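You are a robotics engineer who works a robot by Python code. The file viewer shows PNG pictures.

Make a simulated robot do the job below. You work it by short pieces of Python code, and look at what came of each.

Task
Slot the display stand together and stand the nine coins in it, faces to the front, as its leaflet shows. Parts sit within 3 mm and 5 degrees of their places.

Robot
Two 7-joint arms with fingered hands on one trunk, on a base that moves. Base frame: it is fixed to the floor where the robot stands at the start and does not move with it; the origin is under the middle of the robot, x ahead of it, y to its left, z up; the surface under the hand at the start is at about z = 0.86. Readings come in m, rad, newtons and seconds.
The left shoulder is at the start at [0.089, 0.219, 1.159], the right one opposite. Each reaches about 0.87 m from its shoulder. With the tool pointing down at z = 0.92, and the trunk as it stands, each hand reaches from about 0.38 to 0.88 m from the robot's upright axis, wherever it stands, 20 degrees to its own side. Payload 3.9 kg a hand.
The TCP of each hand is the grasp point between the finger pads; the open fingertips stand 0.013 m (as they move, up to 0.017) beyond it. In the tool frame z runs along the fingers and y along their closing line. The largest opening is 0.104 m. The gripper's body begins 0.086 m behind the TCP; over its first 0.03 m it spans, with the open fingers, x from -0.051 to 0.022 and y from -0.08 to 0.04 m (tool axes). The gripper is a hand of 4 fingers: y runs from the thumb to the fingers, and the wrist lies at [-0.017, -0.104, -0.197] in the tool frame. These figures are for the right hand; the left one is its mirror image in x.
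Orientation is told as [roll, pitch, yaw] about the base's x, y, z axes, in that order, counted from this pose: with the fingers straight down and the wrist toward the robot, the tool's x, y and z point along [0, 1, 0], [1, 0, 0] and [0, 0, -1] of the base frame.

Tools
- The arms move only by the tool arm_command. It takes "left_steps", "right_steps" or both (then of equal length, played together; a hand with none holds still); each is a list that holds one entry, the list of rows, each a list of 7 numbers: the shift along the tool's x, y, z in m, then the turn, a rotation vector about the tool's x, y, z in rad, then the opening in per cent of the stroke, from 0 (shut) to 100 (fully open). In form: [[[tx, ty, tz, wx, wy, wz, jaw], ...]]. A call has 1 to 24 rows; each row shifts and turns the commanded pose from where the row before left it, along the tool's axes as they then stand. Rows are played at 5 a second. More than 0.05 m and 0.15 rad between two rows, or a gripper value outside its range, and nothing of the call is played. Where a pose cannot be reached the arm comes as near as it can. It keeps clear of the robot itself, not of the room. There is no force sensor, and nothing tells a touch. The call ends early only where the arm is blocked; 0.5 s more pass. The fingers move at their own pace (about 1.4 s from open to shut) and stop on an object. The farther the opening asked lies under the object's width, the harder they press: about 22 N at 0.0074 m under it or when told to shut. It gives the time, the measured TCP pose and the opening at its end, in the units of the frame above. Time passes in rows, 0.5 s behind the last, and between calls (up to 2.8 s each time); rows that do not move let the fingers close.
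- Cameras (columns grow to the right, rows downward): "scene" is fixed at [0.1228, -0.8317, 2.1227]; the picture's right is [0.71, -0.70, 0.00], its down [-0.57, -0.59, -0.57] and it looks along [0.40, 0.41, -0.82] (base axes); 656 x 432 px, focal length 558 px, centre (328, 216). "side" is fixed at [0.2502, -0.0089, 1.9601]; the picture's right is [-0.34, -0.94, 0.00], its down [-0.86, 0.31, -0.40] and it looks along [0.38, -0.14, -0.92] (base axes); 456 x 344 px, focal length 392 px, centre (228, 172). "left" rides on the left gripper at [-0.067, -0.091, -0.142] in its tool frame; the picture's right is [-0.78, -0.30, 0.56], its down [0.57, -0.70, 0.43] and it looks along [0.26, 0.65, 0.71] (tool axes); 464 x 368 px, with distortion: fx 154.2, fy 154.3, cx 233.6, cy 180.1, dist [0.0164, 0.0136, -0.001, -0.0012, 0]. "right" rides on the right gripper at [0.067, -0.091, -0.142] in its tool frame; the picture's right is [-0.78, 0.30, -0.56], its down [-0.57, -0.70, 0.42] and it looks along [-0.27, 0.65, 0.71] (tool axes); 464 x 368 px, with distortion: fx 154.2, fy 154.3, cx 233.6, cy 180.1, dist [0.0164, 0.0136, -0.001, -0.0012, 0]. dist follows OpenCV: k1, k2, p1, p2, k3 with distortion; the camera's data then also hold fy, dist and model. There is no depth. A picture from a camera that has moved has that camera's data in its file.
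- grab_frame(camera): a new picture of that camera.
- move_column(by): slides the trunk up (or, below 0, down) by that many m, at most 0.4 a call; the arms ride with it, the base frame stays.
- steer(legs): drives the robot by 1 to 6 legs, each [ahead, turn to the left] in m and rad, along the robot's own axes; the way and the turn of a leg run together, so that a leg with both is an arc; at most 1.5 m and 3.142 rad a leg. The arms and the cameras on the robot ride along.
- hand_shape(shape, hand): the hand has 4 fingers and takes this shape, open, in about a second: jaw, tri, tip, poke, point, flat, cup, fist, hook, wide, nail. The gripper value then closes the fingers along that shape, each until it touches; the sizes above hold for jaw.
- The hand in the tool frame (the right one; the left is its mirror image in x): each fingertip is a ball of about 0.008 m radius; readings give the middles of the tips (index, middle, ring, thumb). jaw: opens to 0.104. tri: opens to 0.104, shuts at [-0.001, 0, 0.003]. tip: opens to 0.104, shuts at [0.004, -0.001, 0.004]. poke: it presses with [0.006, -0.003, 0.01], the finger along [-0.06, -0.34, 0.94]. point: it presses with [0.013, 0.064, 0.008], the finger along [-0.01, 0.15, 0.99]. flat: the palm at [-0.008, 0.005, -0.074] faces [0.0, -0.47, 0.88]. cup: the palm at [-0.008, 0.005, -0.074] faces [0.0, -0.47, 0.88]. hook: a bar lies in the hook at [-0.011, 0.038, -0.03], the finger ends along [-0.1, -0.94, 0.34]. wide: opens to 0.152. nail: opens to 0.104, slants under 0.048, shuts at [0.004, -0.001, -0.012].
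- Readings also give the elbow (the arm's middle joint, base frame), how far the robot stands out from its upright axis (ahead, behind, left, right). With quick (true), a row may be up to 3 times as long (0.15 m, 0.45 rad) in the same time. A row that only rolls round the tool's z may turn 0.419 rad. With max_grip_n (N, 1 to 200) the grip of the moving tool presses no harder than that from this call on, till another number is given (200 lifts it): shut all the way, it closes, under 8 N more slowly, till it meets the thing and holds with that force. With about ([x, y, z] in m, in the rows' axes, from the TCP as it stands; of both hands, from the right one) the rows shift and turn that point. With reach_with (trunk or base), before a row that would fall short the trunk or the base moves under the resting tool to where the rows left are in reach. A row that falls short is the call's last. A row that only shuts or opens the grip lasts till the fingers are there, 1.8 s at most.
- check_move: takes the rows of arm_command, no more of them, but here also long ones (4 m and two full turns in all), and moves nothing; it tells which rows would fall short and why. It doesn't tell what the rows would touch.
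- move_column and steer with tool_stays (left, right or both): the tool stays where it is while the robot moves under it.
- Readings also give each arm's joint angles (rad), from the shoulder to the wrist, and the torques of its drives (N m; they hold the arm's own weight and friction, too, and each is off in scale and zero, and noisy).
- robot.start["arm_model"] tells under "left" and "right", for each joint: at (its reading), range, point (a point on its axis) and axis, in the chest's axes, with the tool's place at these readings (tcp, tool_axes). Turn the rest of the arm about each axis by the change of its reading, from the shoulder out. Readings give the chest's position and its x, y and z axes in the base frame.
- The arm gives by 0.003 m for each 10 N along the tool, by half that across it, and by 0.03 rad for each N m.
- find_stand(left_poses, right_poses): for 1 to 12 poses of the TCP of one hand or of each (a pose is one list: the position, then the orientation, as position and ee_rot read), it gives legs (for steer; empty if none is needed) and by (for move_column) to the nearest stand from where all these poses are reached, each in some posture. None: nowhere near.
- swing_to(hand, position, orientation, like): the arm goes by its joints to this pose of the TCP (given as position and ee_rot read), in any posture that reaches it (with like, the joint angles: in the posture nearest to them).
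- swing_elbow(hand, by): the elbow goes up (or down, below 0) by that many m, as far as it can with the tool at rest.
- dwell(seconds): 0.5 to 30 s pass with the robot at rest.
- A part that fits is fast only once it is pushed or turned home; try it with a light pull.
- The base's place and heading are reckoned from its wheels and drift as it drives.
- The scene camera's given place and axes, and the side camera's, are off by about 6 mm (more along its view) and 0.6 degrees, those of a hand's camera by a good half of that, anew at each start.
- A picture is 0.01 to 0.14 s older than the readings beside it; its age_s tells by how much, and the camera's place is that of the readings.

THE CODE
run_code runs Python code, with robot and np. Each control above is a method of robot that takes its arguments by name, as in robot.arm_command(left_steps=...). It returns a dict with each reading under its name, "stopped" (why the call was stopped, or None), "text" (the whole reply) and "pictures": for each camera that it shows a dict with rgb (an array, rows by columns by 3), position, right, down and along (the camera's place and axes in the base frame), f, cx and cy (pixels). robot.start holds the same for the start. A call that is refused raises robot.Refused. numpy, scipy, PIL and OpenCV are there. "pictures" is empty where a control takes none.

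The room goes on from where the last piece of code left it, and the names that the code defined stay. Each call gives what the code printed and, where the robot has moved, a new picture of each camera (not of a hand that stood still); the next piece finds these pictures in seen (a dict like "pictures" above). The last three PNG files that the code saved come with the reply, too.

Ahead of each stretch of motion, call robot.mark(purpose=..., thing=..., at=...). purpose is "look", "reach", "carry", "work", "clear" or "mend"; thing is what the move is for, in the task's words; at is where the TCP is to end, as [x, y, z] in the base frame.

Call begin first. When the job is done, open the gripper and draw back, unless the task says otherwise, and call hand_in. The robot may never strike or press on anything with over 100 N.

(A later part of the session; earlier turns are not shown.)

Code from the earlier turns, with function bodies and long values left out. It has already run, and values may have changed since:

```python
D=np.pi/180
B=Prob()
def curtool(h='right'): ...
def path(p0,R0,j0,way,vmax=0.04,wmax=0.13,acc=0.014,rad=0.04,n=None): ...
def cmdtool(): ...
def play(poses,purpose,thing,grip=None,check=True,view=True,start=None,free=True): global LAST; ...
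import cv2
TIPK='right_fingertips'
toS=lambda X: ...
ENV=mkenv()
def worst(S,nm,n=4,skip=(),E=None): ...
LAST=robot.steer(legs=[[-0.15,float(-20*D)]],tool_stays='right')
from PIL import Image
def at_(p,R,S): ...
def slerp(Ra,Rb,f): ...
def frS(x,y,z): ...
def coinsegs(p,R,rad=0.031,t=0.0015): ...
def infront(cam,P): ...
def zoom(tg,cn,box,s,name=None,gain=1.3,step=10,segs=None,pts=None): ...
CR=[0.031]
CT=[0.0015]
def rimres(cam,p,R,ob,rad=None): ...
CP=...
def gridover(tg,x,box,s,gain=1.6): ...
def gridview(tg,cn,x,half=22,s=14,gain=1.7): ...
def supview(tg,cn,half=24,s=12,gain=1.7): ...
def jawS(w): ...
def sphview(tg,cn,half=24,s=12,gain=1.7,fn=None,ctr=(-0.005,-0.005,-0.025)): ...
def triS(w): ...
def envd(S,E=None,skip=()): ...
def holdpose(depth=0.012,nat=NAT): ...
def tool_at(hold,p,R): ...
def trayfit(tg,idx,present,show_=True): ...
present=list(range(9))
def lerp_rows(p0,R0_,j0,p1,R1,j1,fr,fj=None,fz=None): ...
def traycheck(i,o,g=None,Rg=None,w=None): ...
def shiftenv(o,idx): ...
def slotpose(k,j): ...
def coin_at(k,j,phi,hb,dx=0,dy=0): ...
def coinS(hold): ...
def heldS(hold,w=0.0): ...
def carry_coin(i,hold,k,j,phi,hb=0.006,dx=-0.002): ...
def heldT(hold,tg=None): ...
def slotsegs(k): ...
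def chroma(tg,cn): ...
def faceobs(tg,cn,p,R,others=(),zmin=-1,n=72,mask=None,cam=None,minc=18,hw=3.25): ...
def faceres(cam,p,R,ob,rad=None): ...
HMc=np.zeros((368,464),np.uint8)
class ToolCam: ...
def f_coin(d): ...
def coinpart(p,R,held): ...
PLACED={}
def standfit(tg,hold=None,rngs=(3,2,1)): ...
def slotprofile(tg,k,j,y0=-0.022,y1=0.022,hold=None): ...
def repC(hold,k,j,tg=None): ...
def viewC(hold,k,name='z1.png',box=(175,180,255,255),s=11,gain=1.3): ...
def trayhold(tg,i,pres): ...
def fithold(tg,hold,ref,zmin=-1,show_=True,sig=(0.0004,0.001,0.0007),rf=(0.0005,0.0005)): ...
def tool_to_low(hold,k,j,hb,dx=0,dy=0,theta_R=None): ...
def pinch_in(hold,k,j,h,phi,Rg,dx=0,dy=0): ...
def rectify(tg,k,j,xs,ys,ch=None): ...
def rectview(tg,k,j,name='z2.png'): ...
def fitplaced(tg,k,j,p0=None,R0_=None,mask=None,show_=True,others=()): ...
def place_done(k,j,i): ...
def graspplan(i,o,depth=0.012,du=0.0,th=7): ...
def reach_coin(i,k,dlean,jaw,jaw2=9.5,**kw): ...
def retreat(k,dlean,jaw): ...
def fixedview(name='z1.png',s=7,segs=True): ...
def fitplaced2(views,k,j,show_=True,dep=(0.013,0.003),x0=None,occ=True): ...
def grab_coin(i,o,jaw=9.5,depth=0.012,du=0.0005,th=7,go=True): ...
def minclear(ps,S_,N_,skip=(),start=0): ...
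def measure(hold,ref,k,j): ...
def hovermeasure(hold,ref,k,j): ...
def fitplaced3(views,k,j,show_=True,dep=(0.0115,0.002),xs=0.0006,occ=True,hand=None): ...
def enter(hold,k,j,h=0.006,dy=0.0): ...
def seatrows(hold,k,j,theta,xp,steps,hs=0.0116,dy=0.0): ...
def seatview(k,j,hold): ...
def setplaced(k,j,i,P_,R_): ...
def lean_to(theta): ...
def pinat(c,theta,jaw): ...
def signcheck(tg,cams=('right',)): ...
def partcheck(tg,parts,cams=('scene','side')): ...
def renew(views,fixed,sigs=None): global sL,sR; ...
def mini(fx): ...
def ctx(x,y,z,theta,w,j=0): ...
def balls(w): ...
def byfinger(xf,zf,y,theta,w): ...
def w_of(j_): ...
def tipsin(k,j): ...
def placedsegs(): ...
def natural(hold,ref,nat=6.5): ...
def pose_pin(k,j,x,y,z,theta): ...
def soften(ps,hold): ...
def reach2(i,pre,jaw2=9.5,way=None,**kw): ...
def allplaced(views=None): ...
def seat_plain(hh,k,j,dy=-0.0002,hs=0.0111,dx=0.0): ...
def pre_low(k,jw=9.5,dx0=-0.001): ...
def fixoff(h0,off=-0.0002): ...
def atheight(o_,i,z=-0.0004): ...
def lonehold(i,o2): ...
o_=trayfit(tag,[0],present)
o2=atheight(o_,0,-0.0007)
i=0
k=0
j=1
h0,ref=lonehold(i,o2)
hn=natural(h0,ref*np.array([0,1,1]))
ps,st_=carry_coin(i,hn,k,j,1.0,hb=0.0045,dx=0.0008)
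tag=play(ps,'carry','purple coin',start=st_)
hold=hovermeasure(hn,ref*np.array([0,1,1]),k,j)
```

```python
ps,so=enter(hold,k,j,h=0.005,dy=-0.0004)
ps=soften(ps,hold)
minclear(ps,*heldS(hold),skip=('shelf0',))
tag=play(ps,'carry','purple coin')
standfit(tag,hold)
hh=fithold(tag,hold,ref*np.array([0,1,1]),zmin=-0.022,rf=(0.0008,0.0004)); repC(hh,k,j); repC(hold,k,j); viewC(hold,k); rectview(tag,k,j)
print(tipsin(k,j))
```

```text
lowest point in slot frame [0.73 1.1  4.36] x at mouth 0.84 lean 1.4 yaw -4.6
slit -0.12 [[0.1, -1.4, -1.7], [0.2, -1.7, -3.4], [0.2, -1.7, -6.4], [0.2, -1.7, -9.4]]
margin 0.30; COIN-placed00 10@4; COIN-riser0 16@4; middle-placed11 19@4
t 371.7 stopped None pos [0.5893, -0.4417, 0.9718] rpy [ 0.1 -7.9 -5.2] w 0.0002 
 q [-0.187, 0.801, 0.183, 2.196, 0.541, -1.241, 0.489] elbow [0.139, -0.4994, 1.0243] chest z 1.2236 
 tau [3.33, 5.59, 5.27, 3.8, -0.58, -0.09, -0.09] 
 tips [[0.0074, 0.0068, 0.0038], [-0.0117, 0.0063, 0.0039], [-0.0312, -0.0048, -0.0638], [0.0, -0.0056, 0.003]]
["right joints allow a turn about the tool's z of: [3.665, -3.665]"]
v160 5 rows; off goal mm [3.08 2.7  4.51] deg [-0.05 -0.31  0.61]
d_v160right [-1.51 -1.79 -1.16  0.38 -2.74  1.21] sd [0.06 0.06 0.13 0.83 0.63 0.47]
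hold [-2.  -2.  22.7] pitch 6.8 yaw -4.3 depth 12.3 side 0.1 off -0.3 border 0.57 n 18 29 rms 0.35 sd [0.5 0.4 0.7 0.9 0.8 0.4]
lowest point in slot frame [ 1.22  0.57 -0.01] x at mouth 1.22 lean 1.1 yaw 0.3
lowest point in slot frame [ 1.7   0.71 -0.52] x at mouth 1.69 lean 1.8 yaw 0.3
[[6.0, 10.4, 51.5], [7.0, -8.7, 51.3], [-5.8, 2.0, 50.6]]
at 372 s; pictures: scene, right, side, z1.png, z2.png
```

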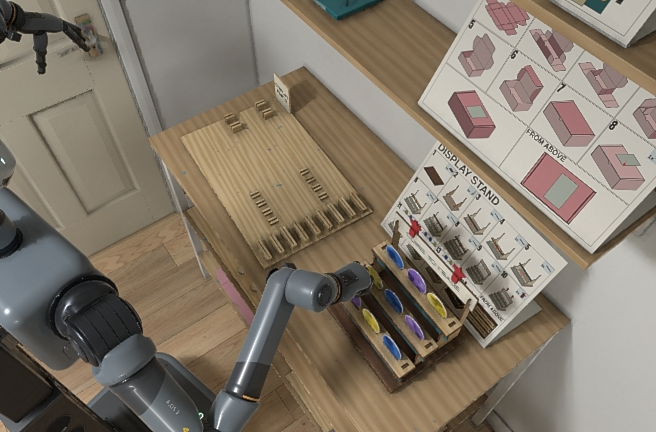

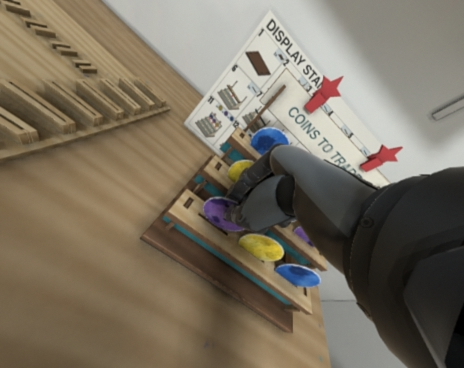

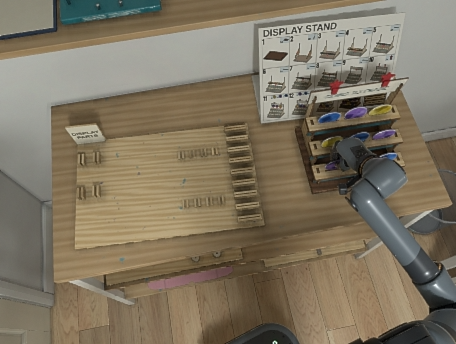

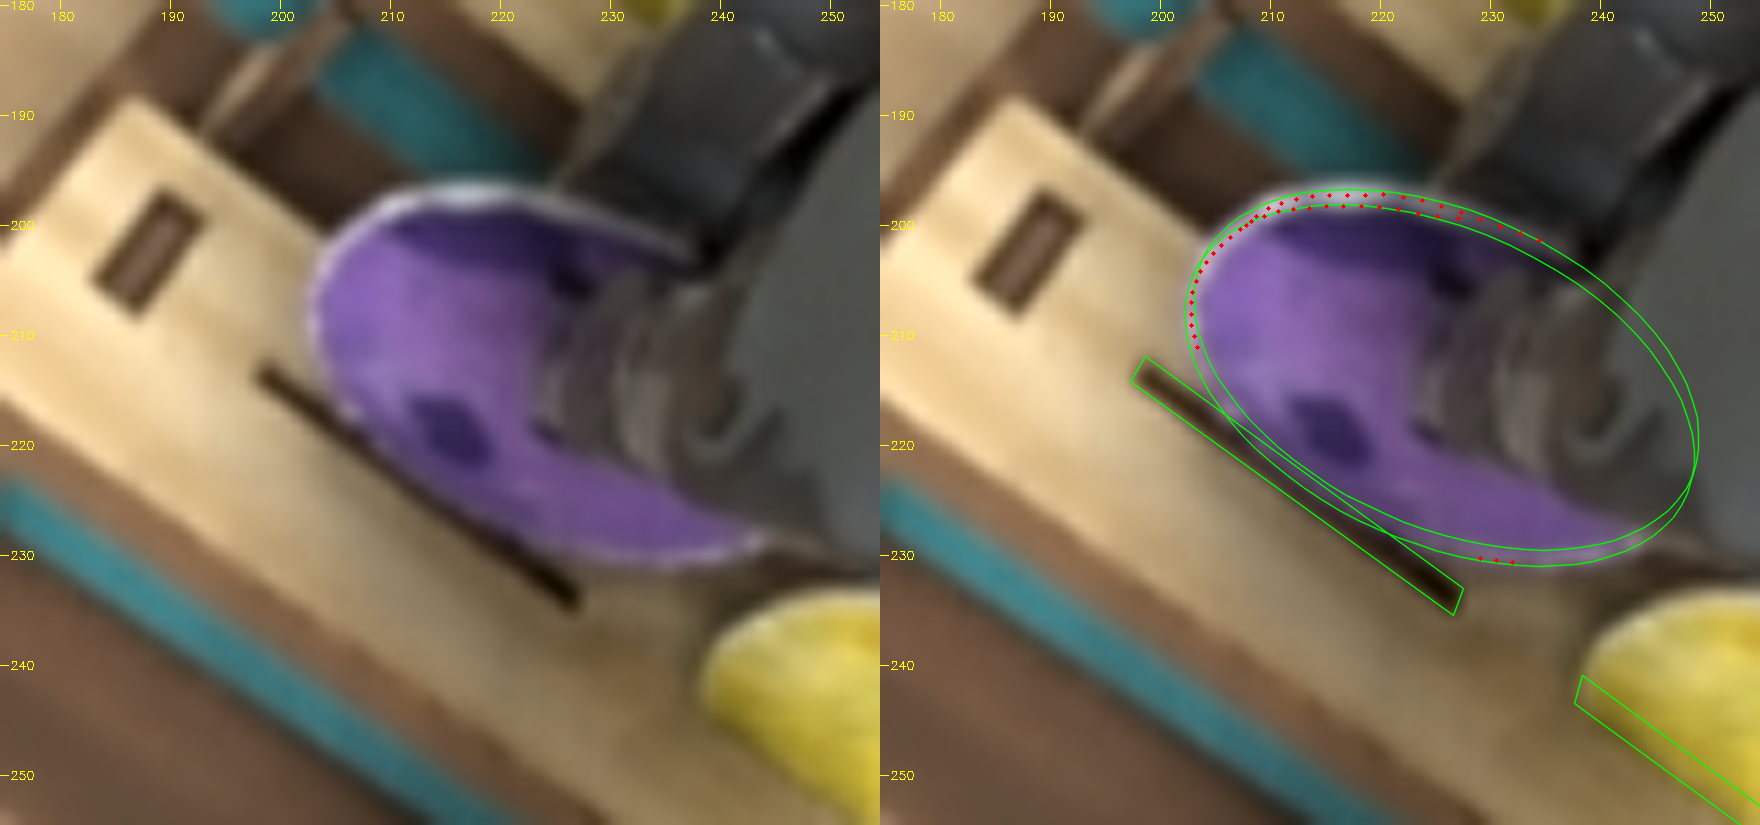

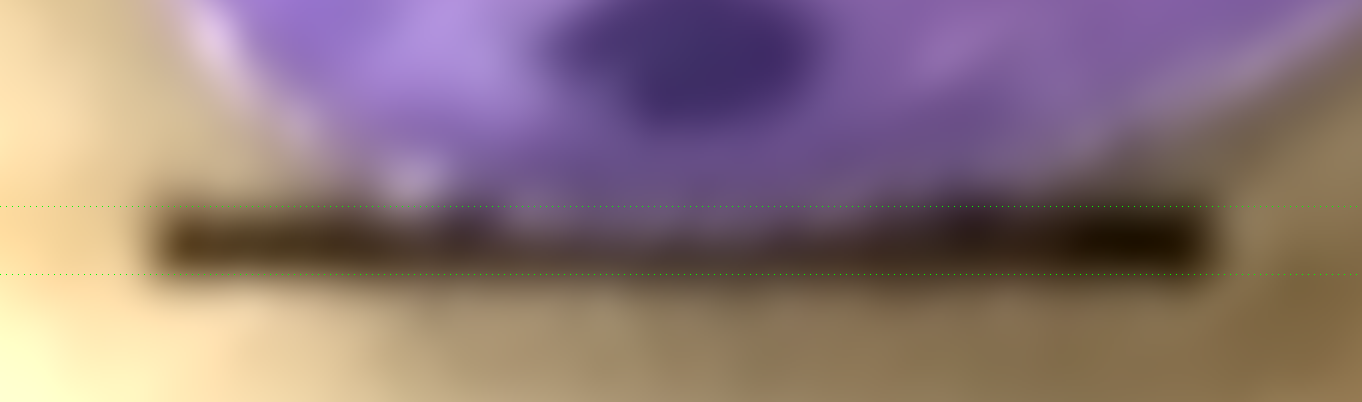

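```python
tp,tR=curtool(); pc,Rc=cmdtool(); p,R=slotpose(k,j)
print('cmd - actual',np.round(R.T@(pc-tp)*1000,2))
lowc=R.T@(pc+Rc@hold[0]-p); zc_=Rc@hold[1][:,2]; lowc=R.T@(pc+Rc@hold[0]-zc_*CR[0]-p); print('commanded lowest point',np.round(lowc*1000,2))
```

```text
cmd - actual [ 0.2  -1.02 -4.15]
commanded lowest point [ 1.47 -0.11 -4.67]
at 372 s; pictures: none, as the robot has not moved
```

```python
ps=[(pc+R@np.array(d_)/1000,Rc,0) for d_ in ([-0.3,0,5.0],[-1.6,-0.3,5.8],[-1.6,-0.3,3.0],[-1.5,-0.3,0.2])]
tag=play(ps,'mend','purple coin',start=(pc,Rc))
standfit(tag,hold)
hh=fithold(tag,hold,ref*np.array([0,1,1]),zmin=-0.022,rf=(0.0008,0.0006)); repC(hh,k,j); repC(hold,k,j); viewC(hold,k); rectview(tag,k,j)
print(tipsin(k,j))
```

```text
t 373.0 stopped None pos [0.5885, -0.4423, 0.9667] rpy [ 0.2 -7.5 -5.2] w 0.0002 
 q [-0.197, 0.798, 0.183, 2.197, 0.539, -1.239, 0.487] elbow [0.1351, -0.4956, 1.0261] chest z 1.2231 
 tau [6.6, 6.64, 7.72, 6.23, -1.48, 0.51, 0.07] 
 tips [[0.0074, 0.0068, 0.0038], [-0.0117, 0.0063, 0.0039], [-0.0312, -0.0048, -0.0638], [-0.0005, -0.0075, 0.003]]
["right joints allow a turn about the tool's z of: [3.665, -3.665]"]
v161 4 rows; off goal mm [ 2.48  1.36 -1.45] deg [ 0.33 -0.05  0.32]
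d_v161right [-0.94 -2.02 -1.73  0.44 -3.14  2.63] sd [0.06 0.07 0.14 0.86 0.67 0.51]
hold [-1.9 -2.1 23.3] pitch 6.4 yaw -4.2 depth 11.7 side 0.0 off -0.1 border 0.39 n 17 30 rms 0.27 sd [0.5 0.4 0.5 0.9 0.8 0.5]
lowest point in slot frame [-0.66 -0.38 -5.48] x at mouth -0.76 lean 1.1 yaw 0.4
lowest point in slot frame [-0.43 -0.36 -5.43] x at mouth -0.57 lean 1.4 yaw 0.3
[[4.2, 9.3, 46.6], [5.2, -9.8, 46.3], [-9.4, 0.3, 45.5]]
at 373 s; pictures: scene, right, side, z1.png, z2.png
```

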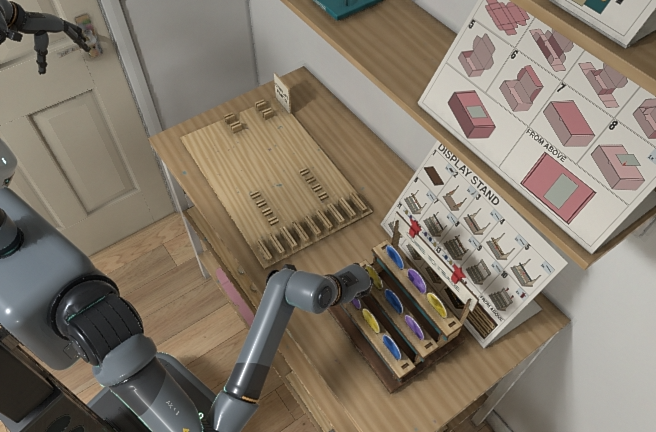

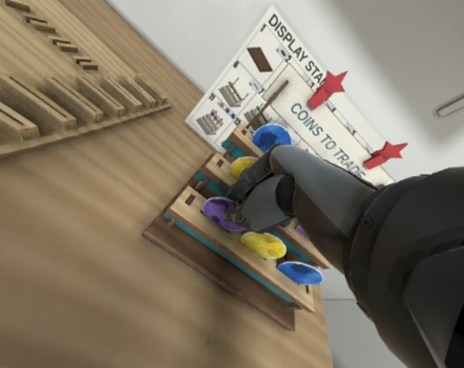

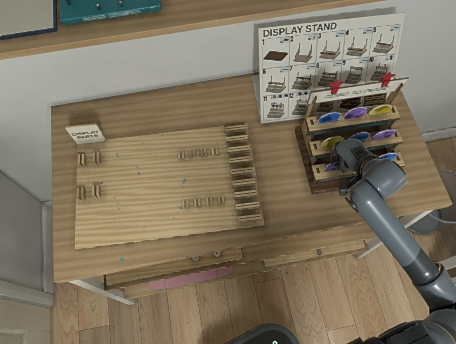

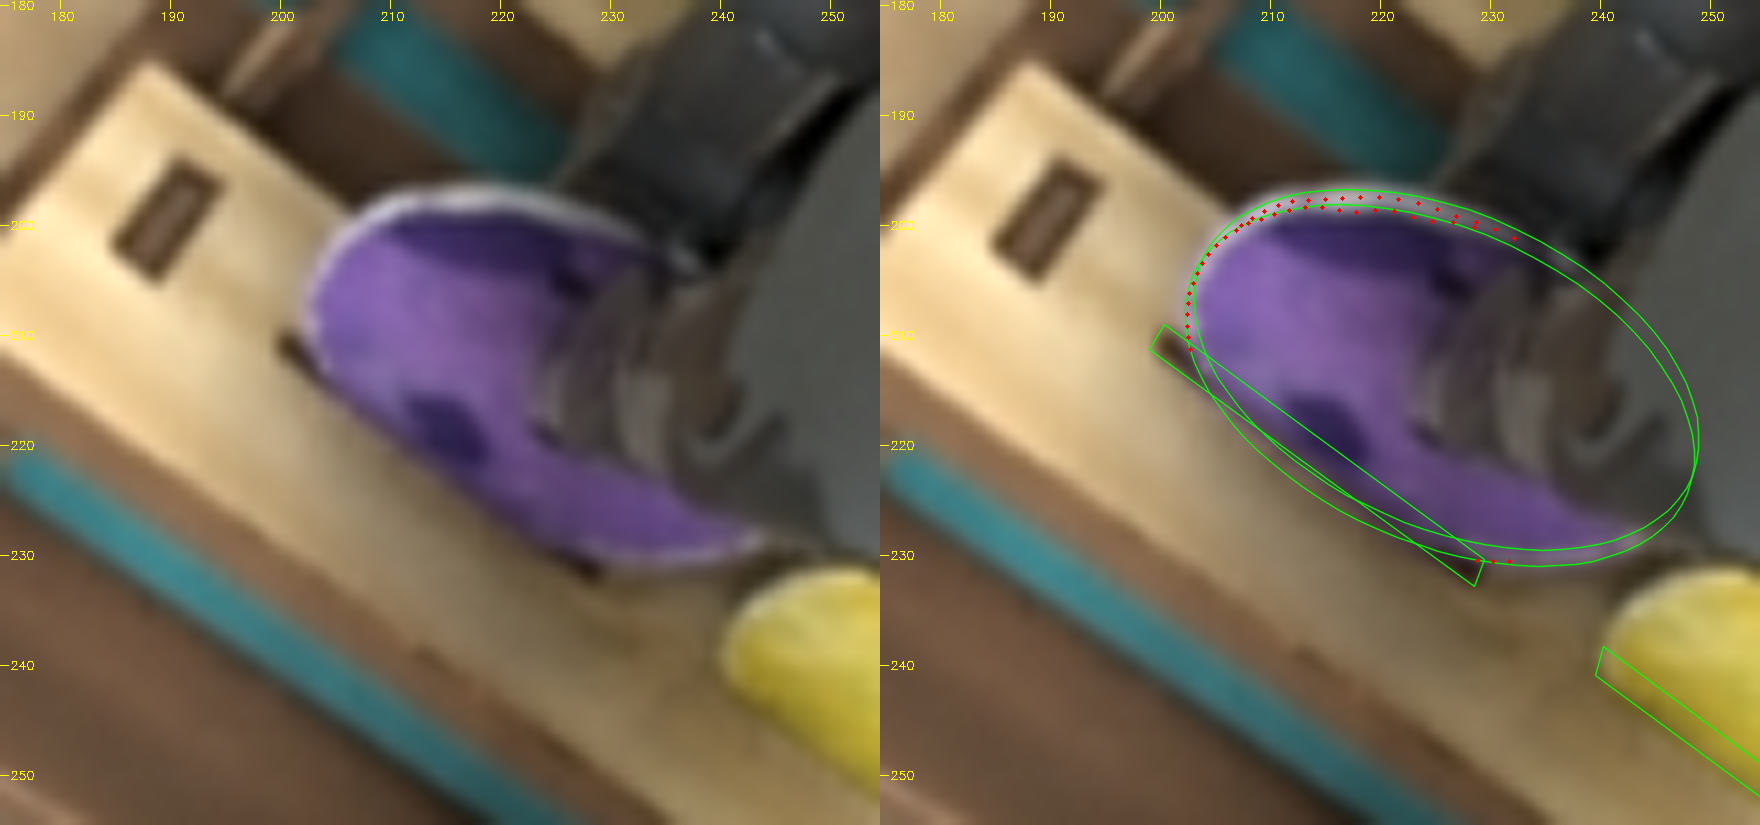

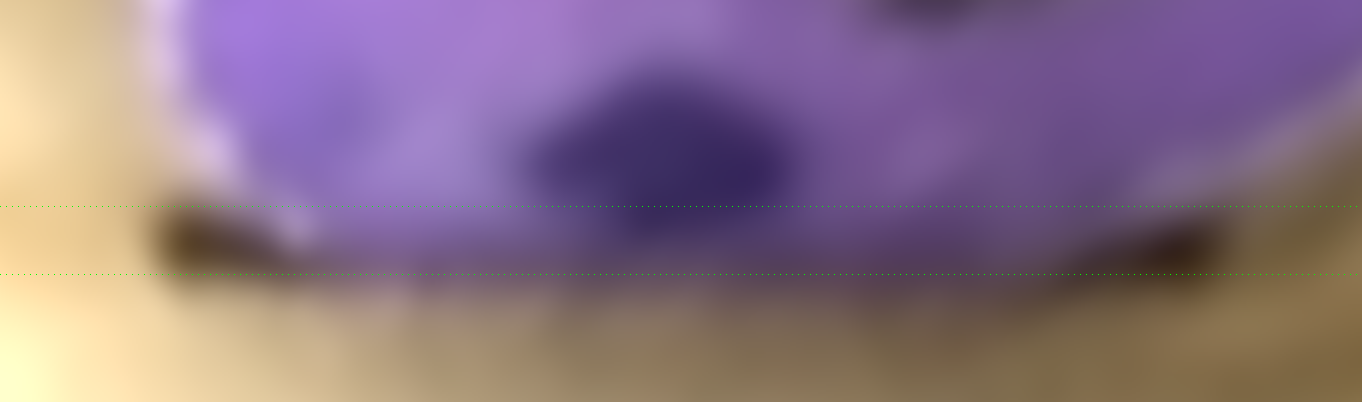

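```python
ps=seat_plain(hh,k,j,dy=-0.0004,hs=0.0110,dx=0.0012)
tag=play(ps,'carry','purple coin',grip=6)
Pq,Rq=seatview(k,j,hh); repC(hh,k,j)
```

```text
lowest point in slot frame [-0.66 -0.38 -5.48] x at mouth -0.76 lean 1.1 yaw 0.4
move [ 1.2  -0.02 -5.52]
t 373.9 stopped None pos [0.5894, -0.4426, 0.9631] rpy [ 0.2 -7.5 -5.2] w 0.0002 
 q [-0.199, 0.792, 0.175, 2.187, 0.531, -1.225, 0.483] elbow [0.134, -0.4973, 1.0226] chest z 1.2231 
 tau [6.05, 5.96, 8.14, 6.53, -1.46, 0.54, 0.07] 
 tips [[0.0073, 0.0082, 0.0041], [-0.0117, 0.0063, 0.0039], [-0.0312, -0.0048, -0.0638], [-0.0005, -0.0075, 0.003]]
["right joints allow a turn about the tool's z of: [3.665, -3.665]"]
v162 2 rows; off goal mm [2.72 0.83 0.34] deg [ 0.15 -0.07  0.31]
d_v162right [-0.98 -2.02 -1.25  0.67 -3.83  1.6 ] sd [0.06 0.07 0.14 0.87 0.7  0.52]
pinch in slot frame [-0.65 -0.88 40.77]
in slot (0, 1) lean 0.3 depth 11.0 side -0.6 x -0.0 border 0.3 centre [-0.2 -0.6 20.5] n [(15, 18)] sd [0.8 0.6 0.3 0.6 0.3] rms 0.31
tips across the slot [[6.8, 9.0, 41.3], [6.4, -10.1, 41.2], [-8.2, 0.0, 40.3]]
lowest point in slot frame [  0.56  -0.66 -10.65] x at mouth 0.34 lean 1.2 yaw 0.4
at 374 s; pictures: scene, right, side, z1.png, z2.png
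```

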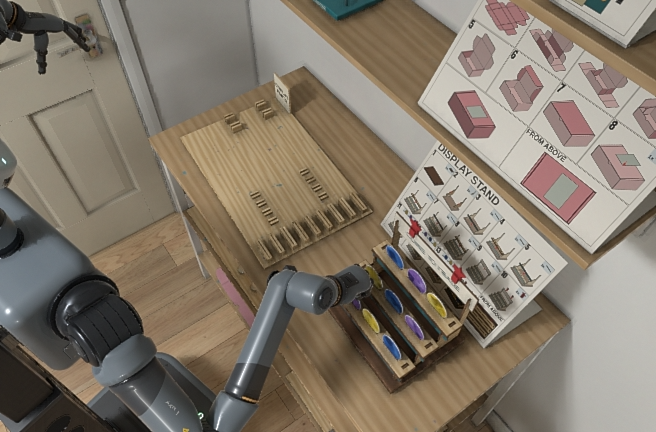

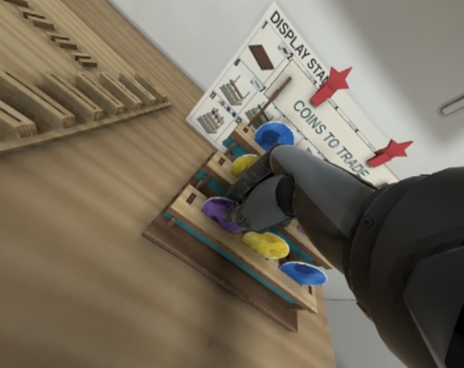

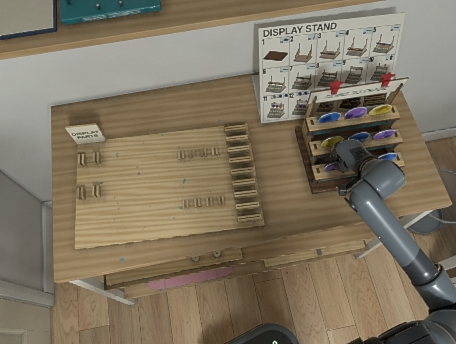

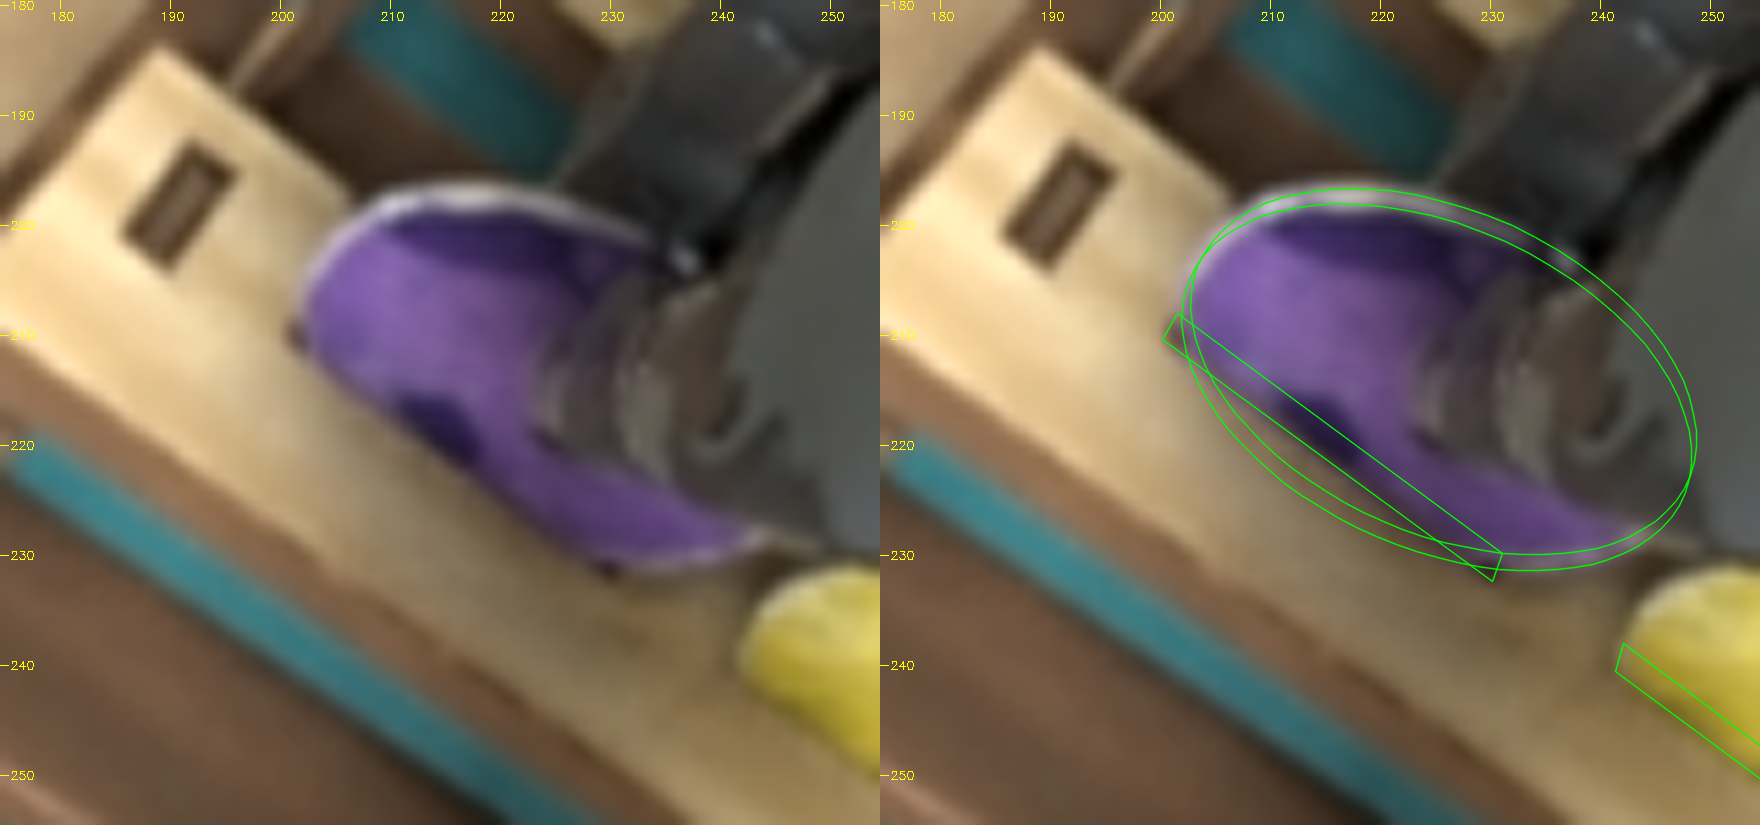

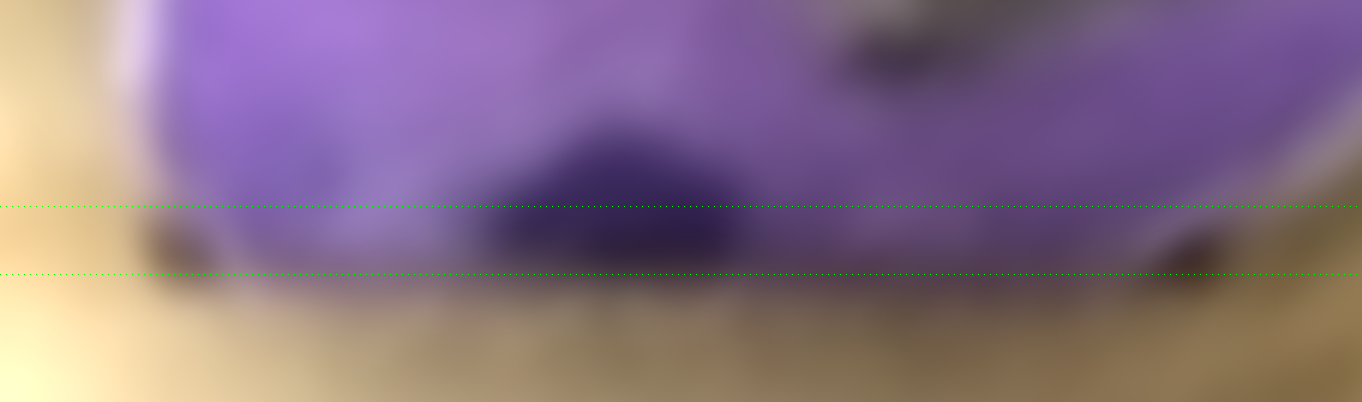

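```python
pc,Rc=cmdtool()
tag=play([(pc,Rc,9.5)],'clear','purple coin',start=(pc,Rc))
Pq,Rq=seatview(k,j,hh)
setplaced(k,j,i,Pq,Rq)
for (kk,jj) in list(PLACED):
    try: fitplaced3([(tag,'scene',None),(tag,'side',None)],kk,jj,dep=(0.0113,0.0005))
    except Exception as e: print(kk,jj,e)
```

```text
t 375.2 stopped None pos [0.5894, -0.4426, 0.9632] rpy [ 0.2 -7.6 -5.2] w 0.0081 
 q [-0.199, 0.792, 0.175, 2.187, 0.531, -1.225, 0.483] elbow [0.134, -0.4973, 1.0226] chest z 1.2231 
 tau [6.1, 6.61, 7.88, 6.45, -1.44, 0.56, 0.02] 
 tips [[0.0085, 0.012, 0.0045], [-0.0111, 0.0132, 0.0042], [-0.0311, -0.0073, -0.0545], [-0.0009, -0.0128, 0.0027]]
["right joints allow a turn about the tool's z of: [3.665, -3.665]"]
v163 1 rows; off goal mm [ 2.47  0.85 -0.4 ] deg [ 0.34 -0.11  0.29]
d_v163right [-0.94 -2.01 -1.26  0.43 -3.81  1.54] sd [0.06 0.07 0.14 0.88 0.71 0.52]
pinch in slot frame [-0.6  -0.91 40.8 ]
in slot (0, 1) lean 0.4 depth 11.0 side -0.6 x 0.1 border 0.3 centre [-0.1 -0.6 20.6] n [(15, 18)] sd [0.8 0.6 0.3 0.6 0.3] rms 0.44
tips across the slot [[10.6, 10.5, 41.4], [13.3, -8.9, 41.8], [-13.4, -0.8, 39.9]]
in slot (2, 0) lean 1.0 depth 11.3 side -0.5 x -0.2 border 0.6 centre [-0.6 -0.5 20.3] n [(11, 0), (10, 0)] sd [0.9 0.5 0.8 0.6 0.4] rms 0.34
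in slot (2, -1) lean 5.2 depth 11.3 side 1.5 x -0.4 border 0.6 centre [-2.7  1.5 20.2] n [(10, 0), (11, 0)] sd [0.9 0.5 1.  0.7 0.4] rms 0.57
in slot (2, 1) lean 4.4 depth 11.3 side 1.8 x -0.2 border 0.6 centre [-2.1  1.8 20.2] n [(11, 0), (11, 0)] sd [0.8 0.5 0.7 0.6 0.4] rms 0.27
in slot (1, -1) lean 4.8 depth 11.3 side -0.3 x -0.2 border 0.6 centre [-2.3 -0.3 20.2] n [(11, 0), (9, 0)] sd [0.8 0.5 1.  0.6 0.4] rms 0.33
in slot (1, 0) lean -0.3 depth 11.3 side 0.6 x -0.1 border 0.6 centre [-0.   0.6 20.3] n [(11, 0), (9, 0)] sd [0.9 0.5 0.8 0.6 0.4] rms 0.32
in slot (1, 1) lean -0.1 depth 11.2 side 1.1 x -0.1 border 0.6 centre [-0.   1.1 20.3] n [(9, 0), (9, 0)] sd [0.9 0.5 0.9 0.6 0.4] rms 0.35
in slot (0, -1) lean -0.1 depth 11.3 side 0.5 x -0.1 border 0.6 centre [-0.   0.5 20.3] n [(11, 0), (8, 0)] sd [0.8 0.5 0.9 0.6 0.4] rms 0.20
in slot (0, 0) lean 1.0 depth 11.3 side 2.3 x -0.2 border 0.6 centre [-0.6  2.3 20.2] n [(11, 0), (1, 0)] sd [0.9 0.5 1.4 0.6 0.4] rms 0.65
in slot (0, 1) lean 0.4 depth 11.3 side -0.2 x -0.1 border 0.6 centre [-0.3 -0.2 20.3] n [(3, 0), (6, 0)] sd [1.1 0.5 1.1 0.6 0.4] rms 0.20
at 375 s; pictures: scene, right, side, z1.png, z2.png
```

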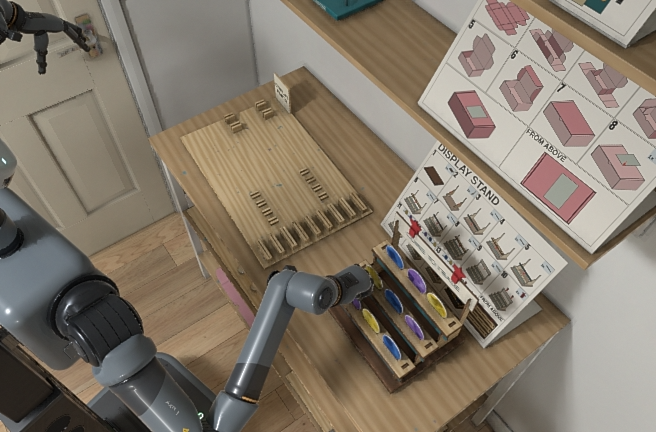

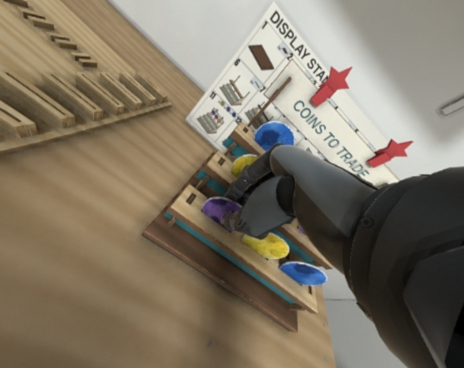

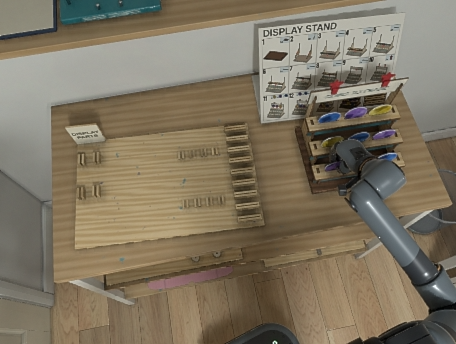

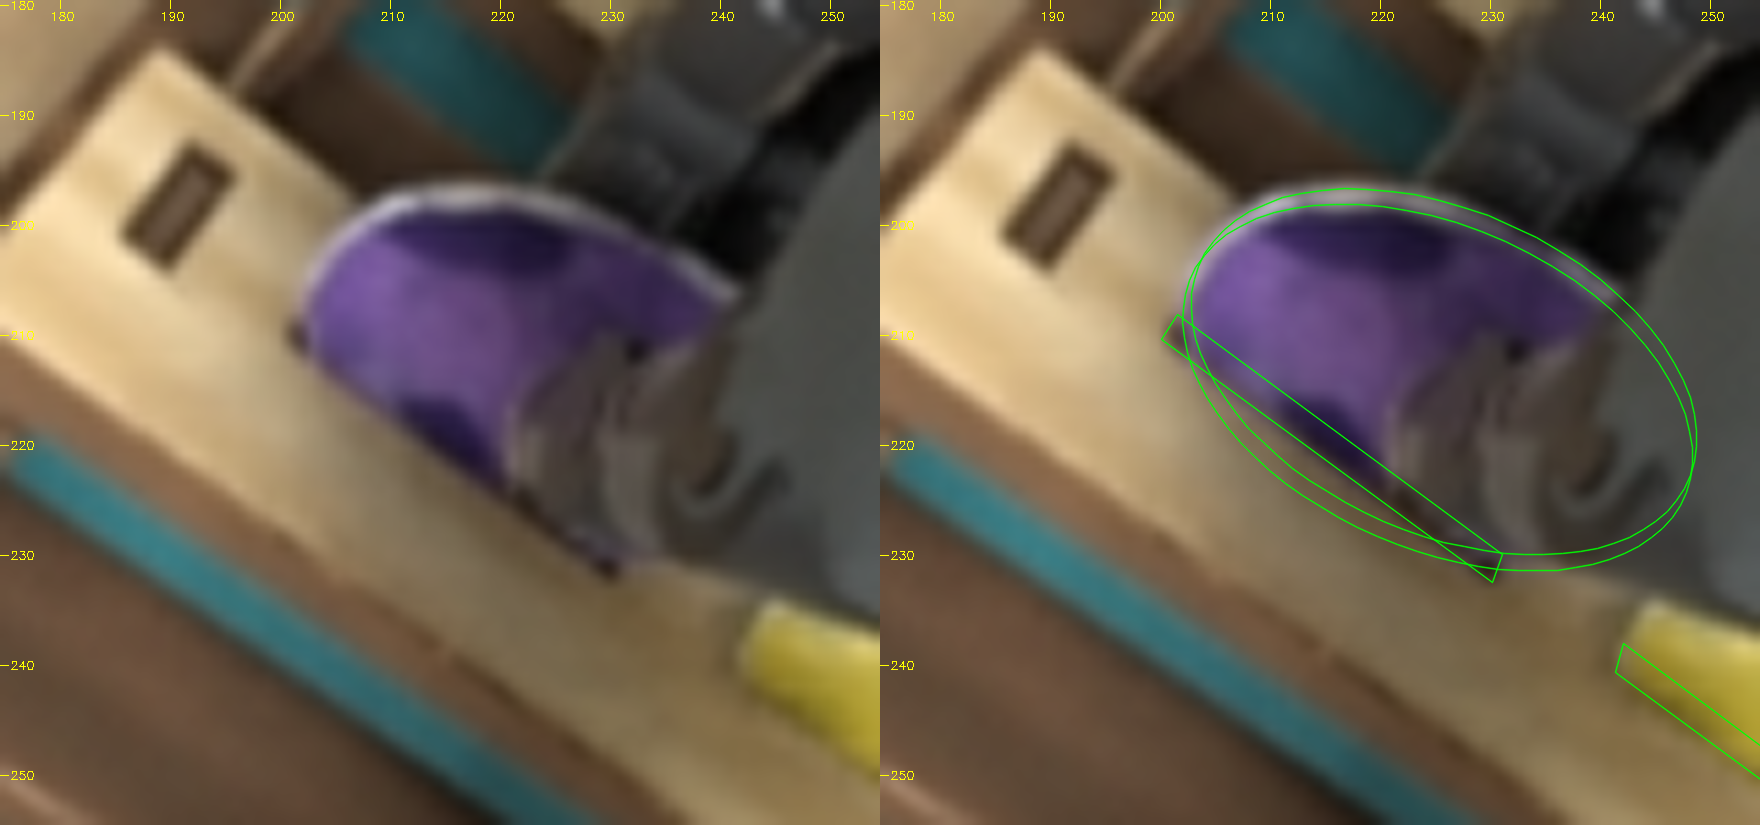

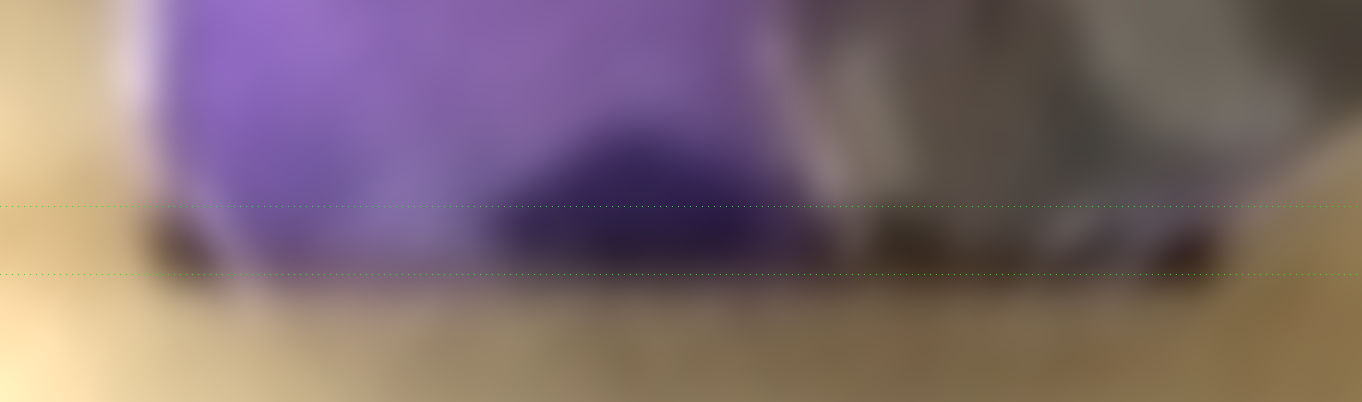

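```python
print(np.round(B.v['Dtread']*1000,2))
def rect2(tg,k,j):
    xs=np.arange(0.008,-0.006,-0.0002); ys=np.arange(0.034,-0.034,-0.0002)
    im=rectify(tg,k,j,xs,ys)
    im=cv2.resize(np.clip(im*1.25,0,255).astype(np.uint8),None,fx=2.6,fy=2.6,interpolation=cv2.INTER_CUBIC)
    if im.shape[0]>im.shape[1]: im=np.ascontiguousarray(im.transpose(1,0,2))
    for y_ in (0.0264,-0.0264):
        c_=int(round((0.034-y_)/0.0002*2.6+0.8)); im[::4,c_]=(0,255,0)
    cv2.putText(im,'%s (%d,%d)'%(tg,k,j),(330,16),cv2.FONT_HERSHEY_SIMPLEX,0.55,(255,0,0),2)
    return im
Lc=[rect2(t_,2,1) for t_ in ('v118','v119','v123','v125','v126','v129','v135','v136')]
Rc_=[rect2(t_,2,-1) for t_ in ('v118','v119','v123','v124','v125','v126','v147','v150')]
Image.fromarray(np.hstack([np.vstack(Lc),np.vstack(Rc_)])).save('z1.png')
for t_ in ('v129','v130','v132','v135','v138','v147','v150','v153','v156'):
    print(t_,end=' '); fitplaced3([(t_,'right',HMc)],2,1,dep=(0.011,0.0008),xs=0.0003)
for t_ in ('v126','v147','v148','v150'):
    print(t_,end=' '); fitplaced3([(t_,'right',HMc)],2,-1,dep=(0.011,0.0008),xs=0.0003)
```

```text
[134.14 -27.31  16.92 120.39  18.08   7.6   -5.08  53.07   4.23  74.27  13.02]
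v129 in slot (2, 1) lean 2.4 depth 11.1 side 1.7 x 0.0 border 0.5 centre [-1.1  1.7 20.5] n [(18, 47)] sd [0.7 0.5 0.3 0.3 0.1] rms 0.42
v130 in slot (2, 1) lean 3.9 depth 10.3 side 1.4 x 0.1 border 0.5 centre [-1.7  1.4 21.2] n [(21, 47)] sd [0.9 0.5 0.3 0.3 0.1] rms 0.70
v132 in slot (2, 1) lean 4.0 depth 10.6 side 1.6 x 0.1 border 0.5 centre [-1.7  1.6 20.9] n [(17, 47)] sd [0.8 0.5 0.3 0.3 0.1] rms 0.50
v135 in slot (2, 1) lean 4.1 depth 10.3 side 2.1 x 0.1 border 0.7 centre [-1.8  2.1 21.2] n [(18, 47)] sd [1.1 0.7 0.2 0.3 0.2] rms 0.50
v138 in slot (2, 1) lean 4.4 depth 10.6 side 2.0 x 0.1 border 0.6 centre [-1.9  2.  20.8] n [(21, 47)] sd [1.1 0.6 0.1 0.3 0.1] rms 0.62
v147 in slot (2, 1) lean 4.9 depth 10.6 side 1.9 x 0.1 border 0.7 centre [-2.2  1.9 20.9] n [(13, 47)] sd [1.2 0.5 0.3 0.3 0.2] rms 0.47
v150 in slot (2, 1) lean 4.9 depth 10.8 side 1.8 x 0.1 border 0.7 centre [-2.2  1.8 20.7] n [(10, 47)] sd [1.2 0.4 0.2 0.3 0.2] rms 0.37
v153 in slot (2, 1) lean 2.6 depth 11.1 side 1.9 x -0.0 border 0.6 centre [-1.2  1.9 20.5] n [(18, 47)] sd [1.7 0.5 0.2 0.3 0.2] rms 0.45
v156 in slot (2, 1) lean 2.8 depth 10.7 side 1.9 x -0.0 border 0.8 centre [-1.3  1.9 20.9] n [(16, 47)] sd [2.2 0.5 0.2 0.3 0.2] rms 0.60
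v126 in slot (2, -1) lean 5.3 depth 11.0 side 2.2 x 0.1 border 0.6 centre [-2.3  2.2 20.4] n [(8, 47)] sd [0.7 0.4 0.7 0.3 0.2] rms 0.31
v147 in slot (2, -1) lean 2.0 depth 11.5 side 1.2 x -0.0 border 0.6 centre [-0.9  1.2 20.1] n [(20, 29)] sd [1.9 0.6 0.3 0.3 0.2] rms 0.39
v148 in slot (2, -1) lean 1.1 depth 11.6 side 1.1 x -0.0 border 0.6 centre [-0.5  1.1 19.9] n [(19, 32)] sd [2.1 0.6 0.3 0.3 0.2] rms 0.41
v150 in slot (2, -1) lean 1.2 depth 11.4 side 1.2 x -0.0 border 0.7 centre [-0.5  1.2 20.2] n [(17, 35)] sd [2.  0.6 0.3 0.3 0.2] rms 0.51
at 375 s; pictures: z1.png
```

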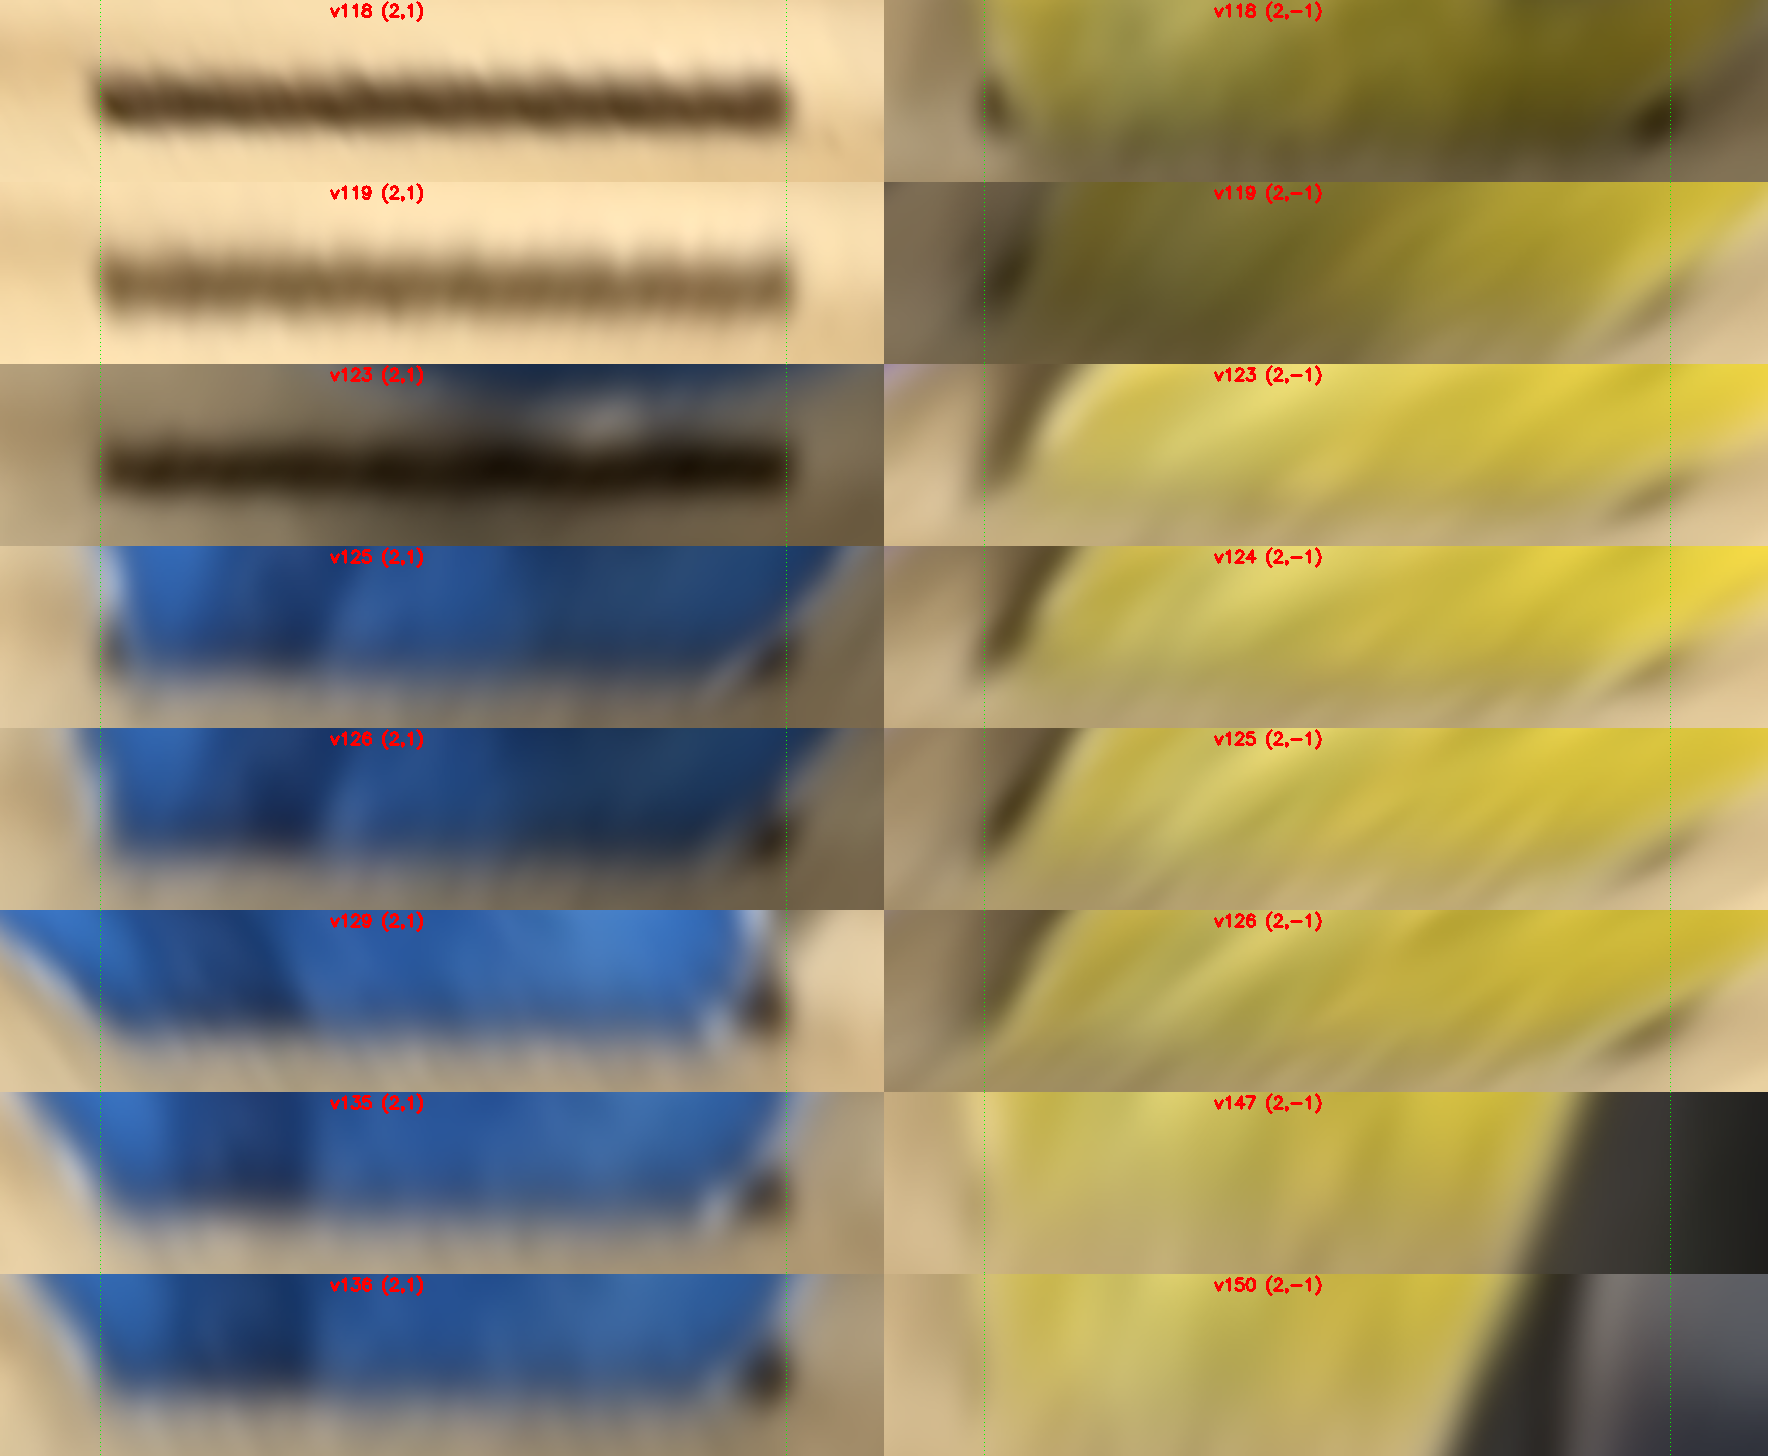

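```python
Pb,Rb=fitplaced3([('v147','right',HMc),('v150','right',HMc),('v138','right',HMc),('v157','scene',None),('v157','side',None)],2,1,dep=(0.011,0.0004),xs=0.0004)
setplaced(2,1,8,Pb,Rb)
p,R=slotpose(2,1); cb=R.T@(Pb-p); print(cb*1000)
mid_=np.array(LAST[TIPK])[1]
Rp=pose_pin(2,1,0,0,0,24)[1]
def sidepose(gap,ang=18,xb=0.0008):
    zc=cb[2]+(CR[0]+0.008)*np.sin(ang*D); yc=cb[1]+(CR[0]+0.008)*np.cos(ang*D)+gap
    xc=cb[0]-np.tan(4.3*D)*CR[0]*np.sin(ang*D)+xb
    return p+R@np.array([xc,yc,zc])-Rp@mid_
S_,N_=triS(0.0105)
for gap in (0.002,0,-0.002):
    g_=sidepose(gap); print(gap,np.round(toS(g_)*1000,1),worst(at_(g_,Rp,S_),N_,7))
pre,st_=pre_low(0,dx0=0.0006); pre=pre[:2]+[(pre[2][0],pre[2][1],9.5)]
g_=sidepose(0.002); R0_=pre[-1][1]
way=[(frS(-72,112,135),slerp(R0_,Rp,0.25),9.5),(frS(-20,142,156),slerp(R0_,Rp,0.75),9.5),(sidepose(0.016)+R@np.array([-0.002,0,0.004]),Rp,9.5),(g_,Rp,9.5)]
ps=pre+path(pre[-1][0],R0_,9.5,way,vmax=0.04,acc=0.012,rad=[0.02,0.03,0.01,0])
for q_ in ps: print(np.round(toS(q_[0])*1000,1),round(np.arcsin(q_[1][2,1])/D,1),worst(at_(q_[0],q_[1],S_),N_,3))
minclear(ps,S_,N_,start=2)
```

```text
in slot (2, 1) lean 4.6 depth 10.7 side 2.0 x 0.3 border 0.7 centre [-1.8  2.  20.7] n [(14, 47), (10, 47), (21, 47), (11, 0), (11, 0)] sd [0.5 0.2 0.1 0.4 0.1] rms 0.54
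[-1.7967  1.9783 20.7391]
0.002 [ 36.1 126.8 142.2] middle-placed21 2; middle-post1 8; ring-placed21 10; thumb-shelf2 16; middle-sign 16; index-post1 18; index-placed21 20
0 [ 36.1 124.8 142.2] middle-placed21 0; middle-post1 8; ring-placed21 9; thumb-shelf2 16; middle-sign 16; index-post1 17; index-placed21 18
-0.002 [ 36.1 122.8 142.2] middle-placed21 -2; ring-placed21 9; middle-post1 9; thumb-shelf2 16; middle-sign 16; index-placed21 16; index-post1 17
[-69.6  75.8  89. ] 7.5 index-placed01 4; thumb-placed01 4; middle-placed01 5
[-70.4  75.8 100. ] 7.5 thumb-placed01 5; index-placed01 5; middle-placed01 6
[-72.6  80.8 114. ] 7.5 middle-placed01 14; thumb-placed01 14; index-placed01 15
[-72.5  86.7 118. ] 8.3 middle-placed01 17; thumb-placed01 18; index-placed01 21
[-71.9 100.8 127.5] 10.2 middle-placed01 29; middle-placed11 29; thumb-placed01 29
[-60.3 118.5 139.6] 13.5 middle-placed11 34
[-32.7 133.9 150.2] 17.8 middle-placed11 35
[ -2.2 141.2 152.4] 21.2 middle-placed21 35; middle-shelf2 38
[ 24.6 141.  147.9] 23.3 middle-placed21 19; middle-post1 20; ring-placed21 24
[ 35.1 133.5 144.1] 24.0 middle-post1 9; middle-placed21 9; ring-placed21 14
[ 36.1 126.8 142.2] 24.0 middle-placed21 2; middle-post1 8; ring-placed21 10
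margin 0.23; middle-placed21 2@10; middle-post1 8@10; ring-placed21 10@10; middle-placed01 14@2; thumb-placed01 14@2; index-placed01 15@2; thumb-shelf2 16@10; middle-sign 16@10
at 375 s; pictures: none, as the robot has not moved
```

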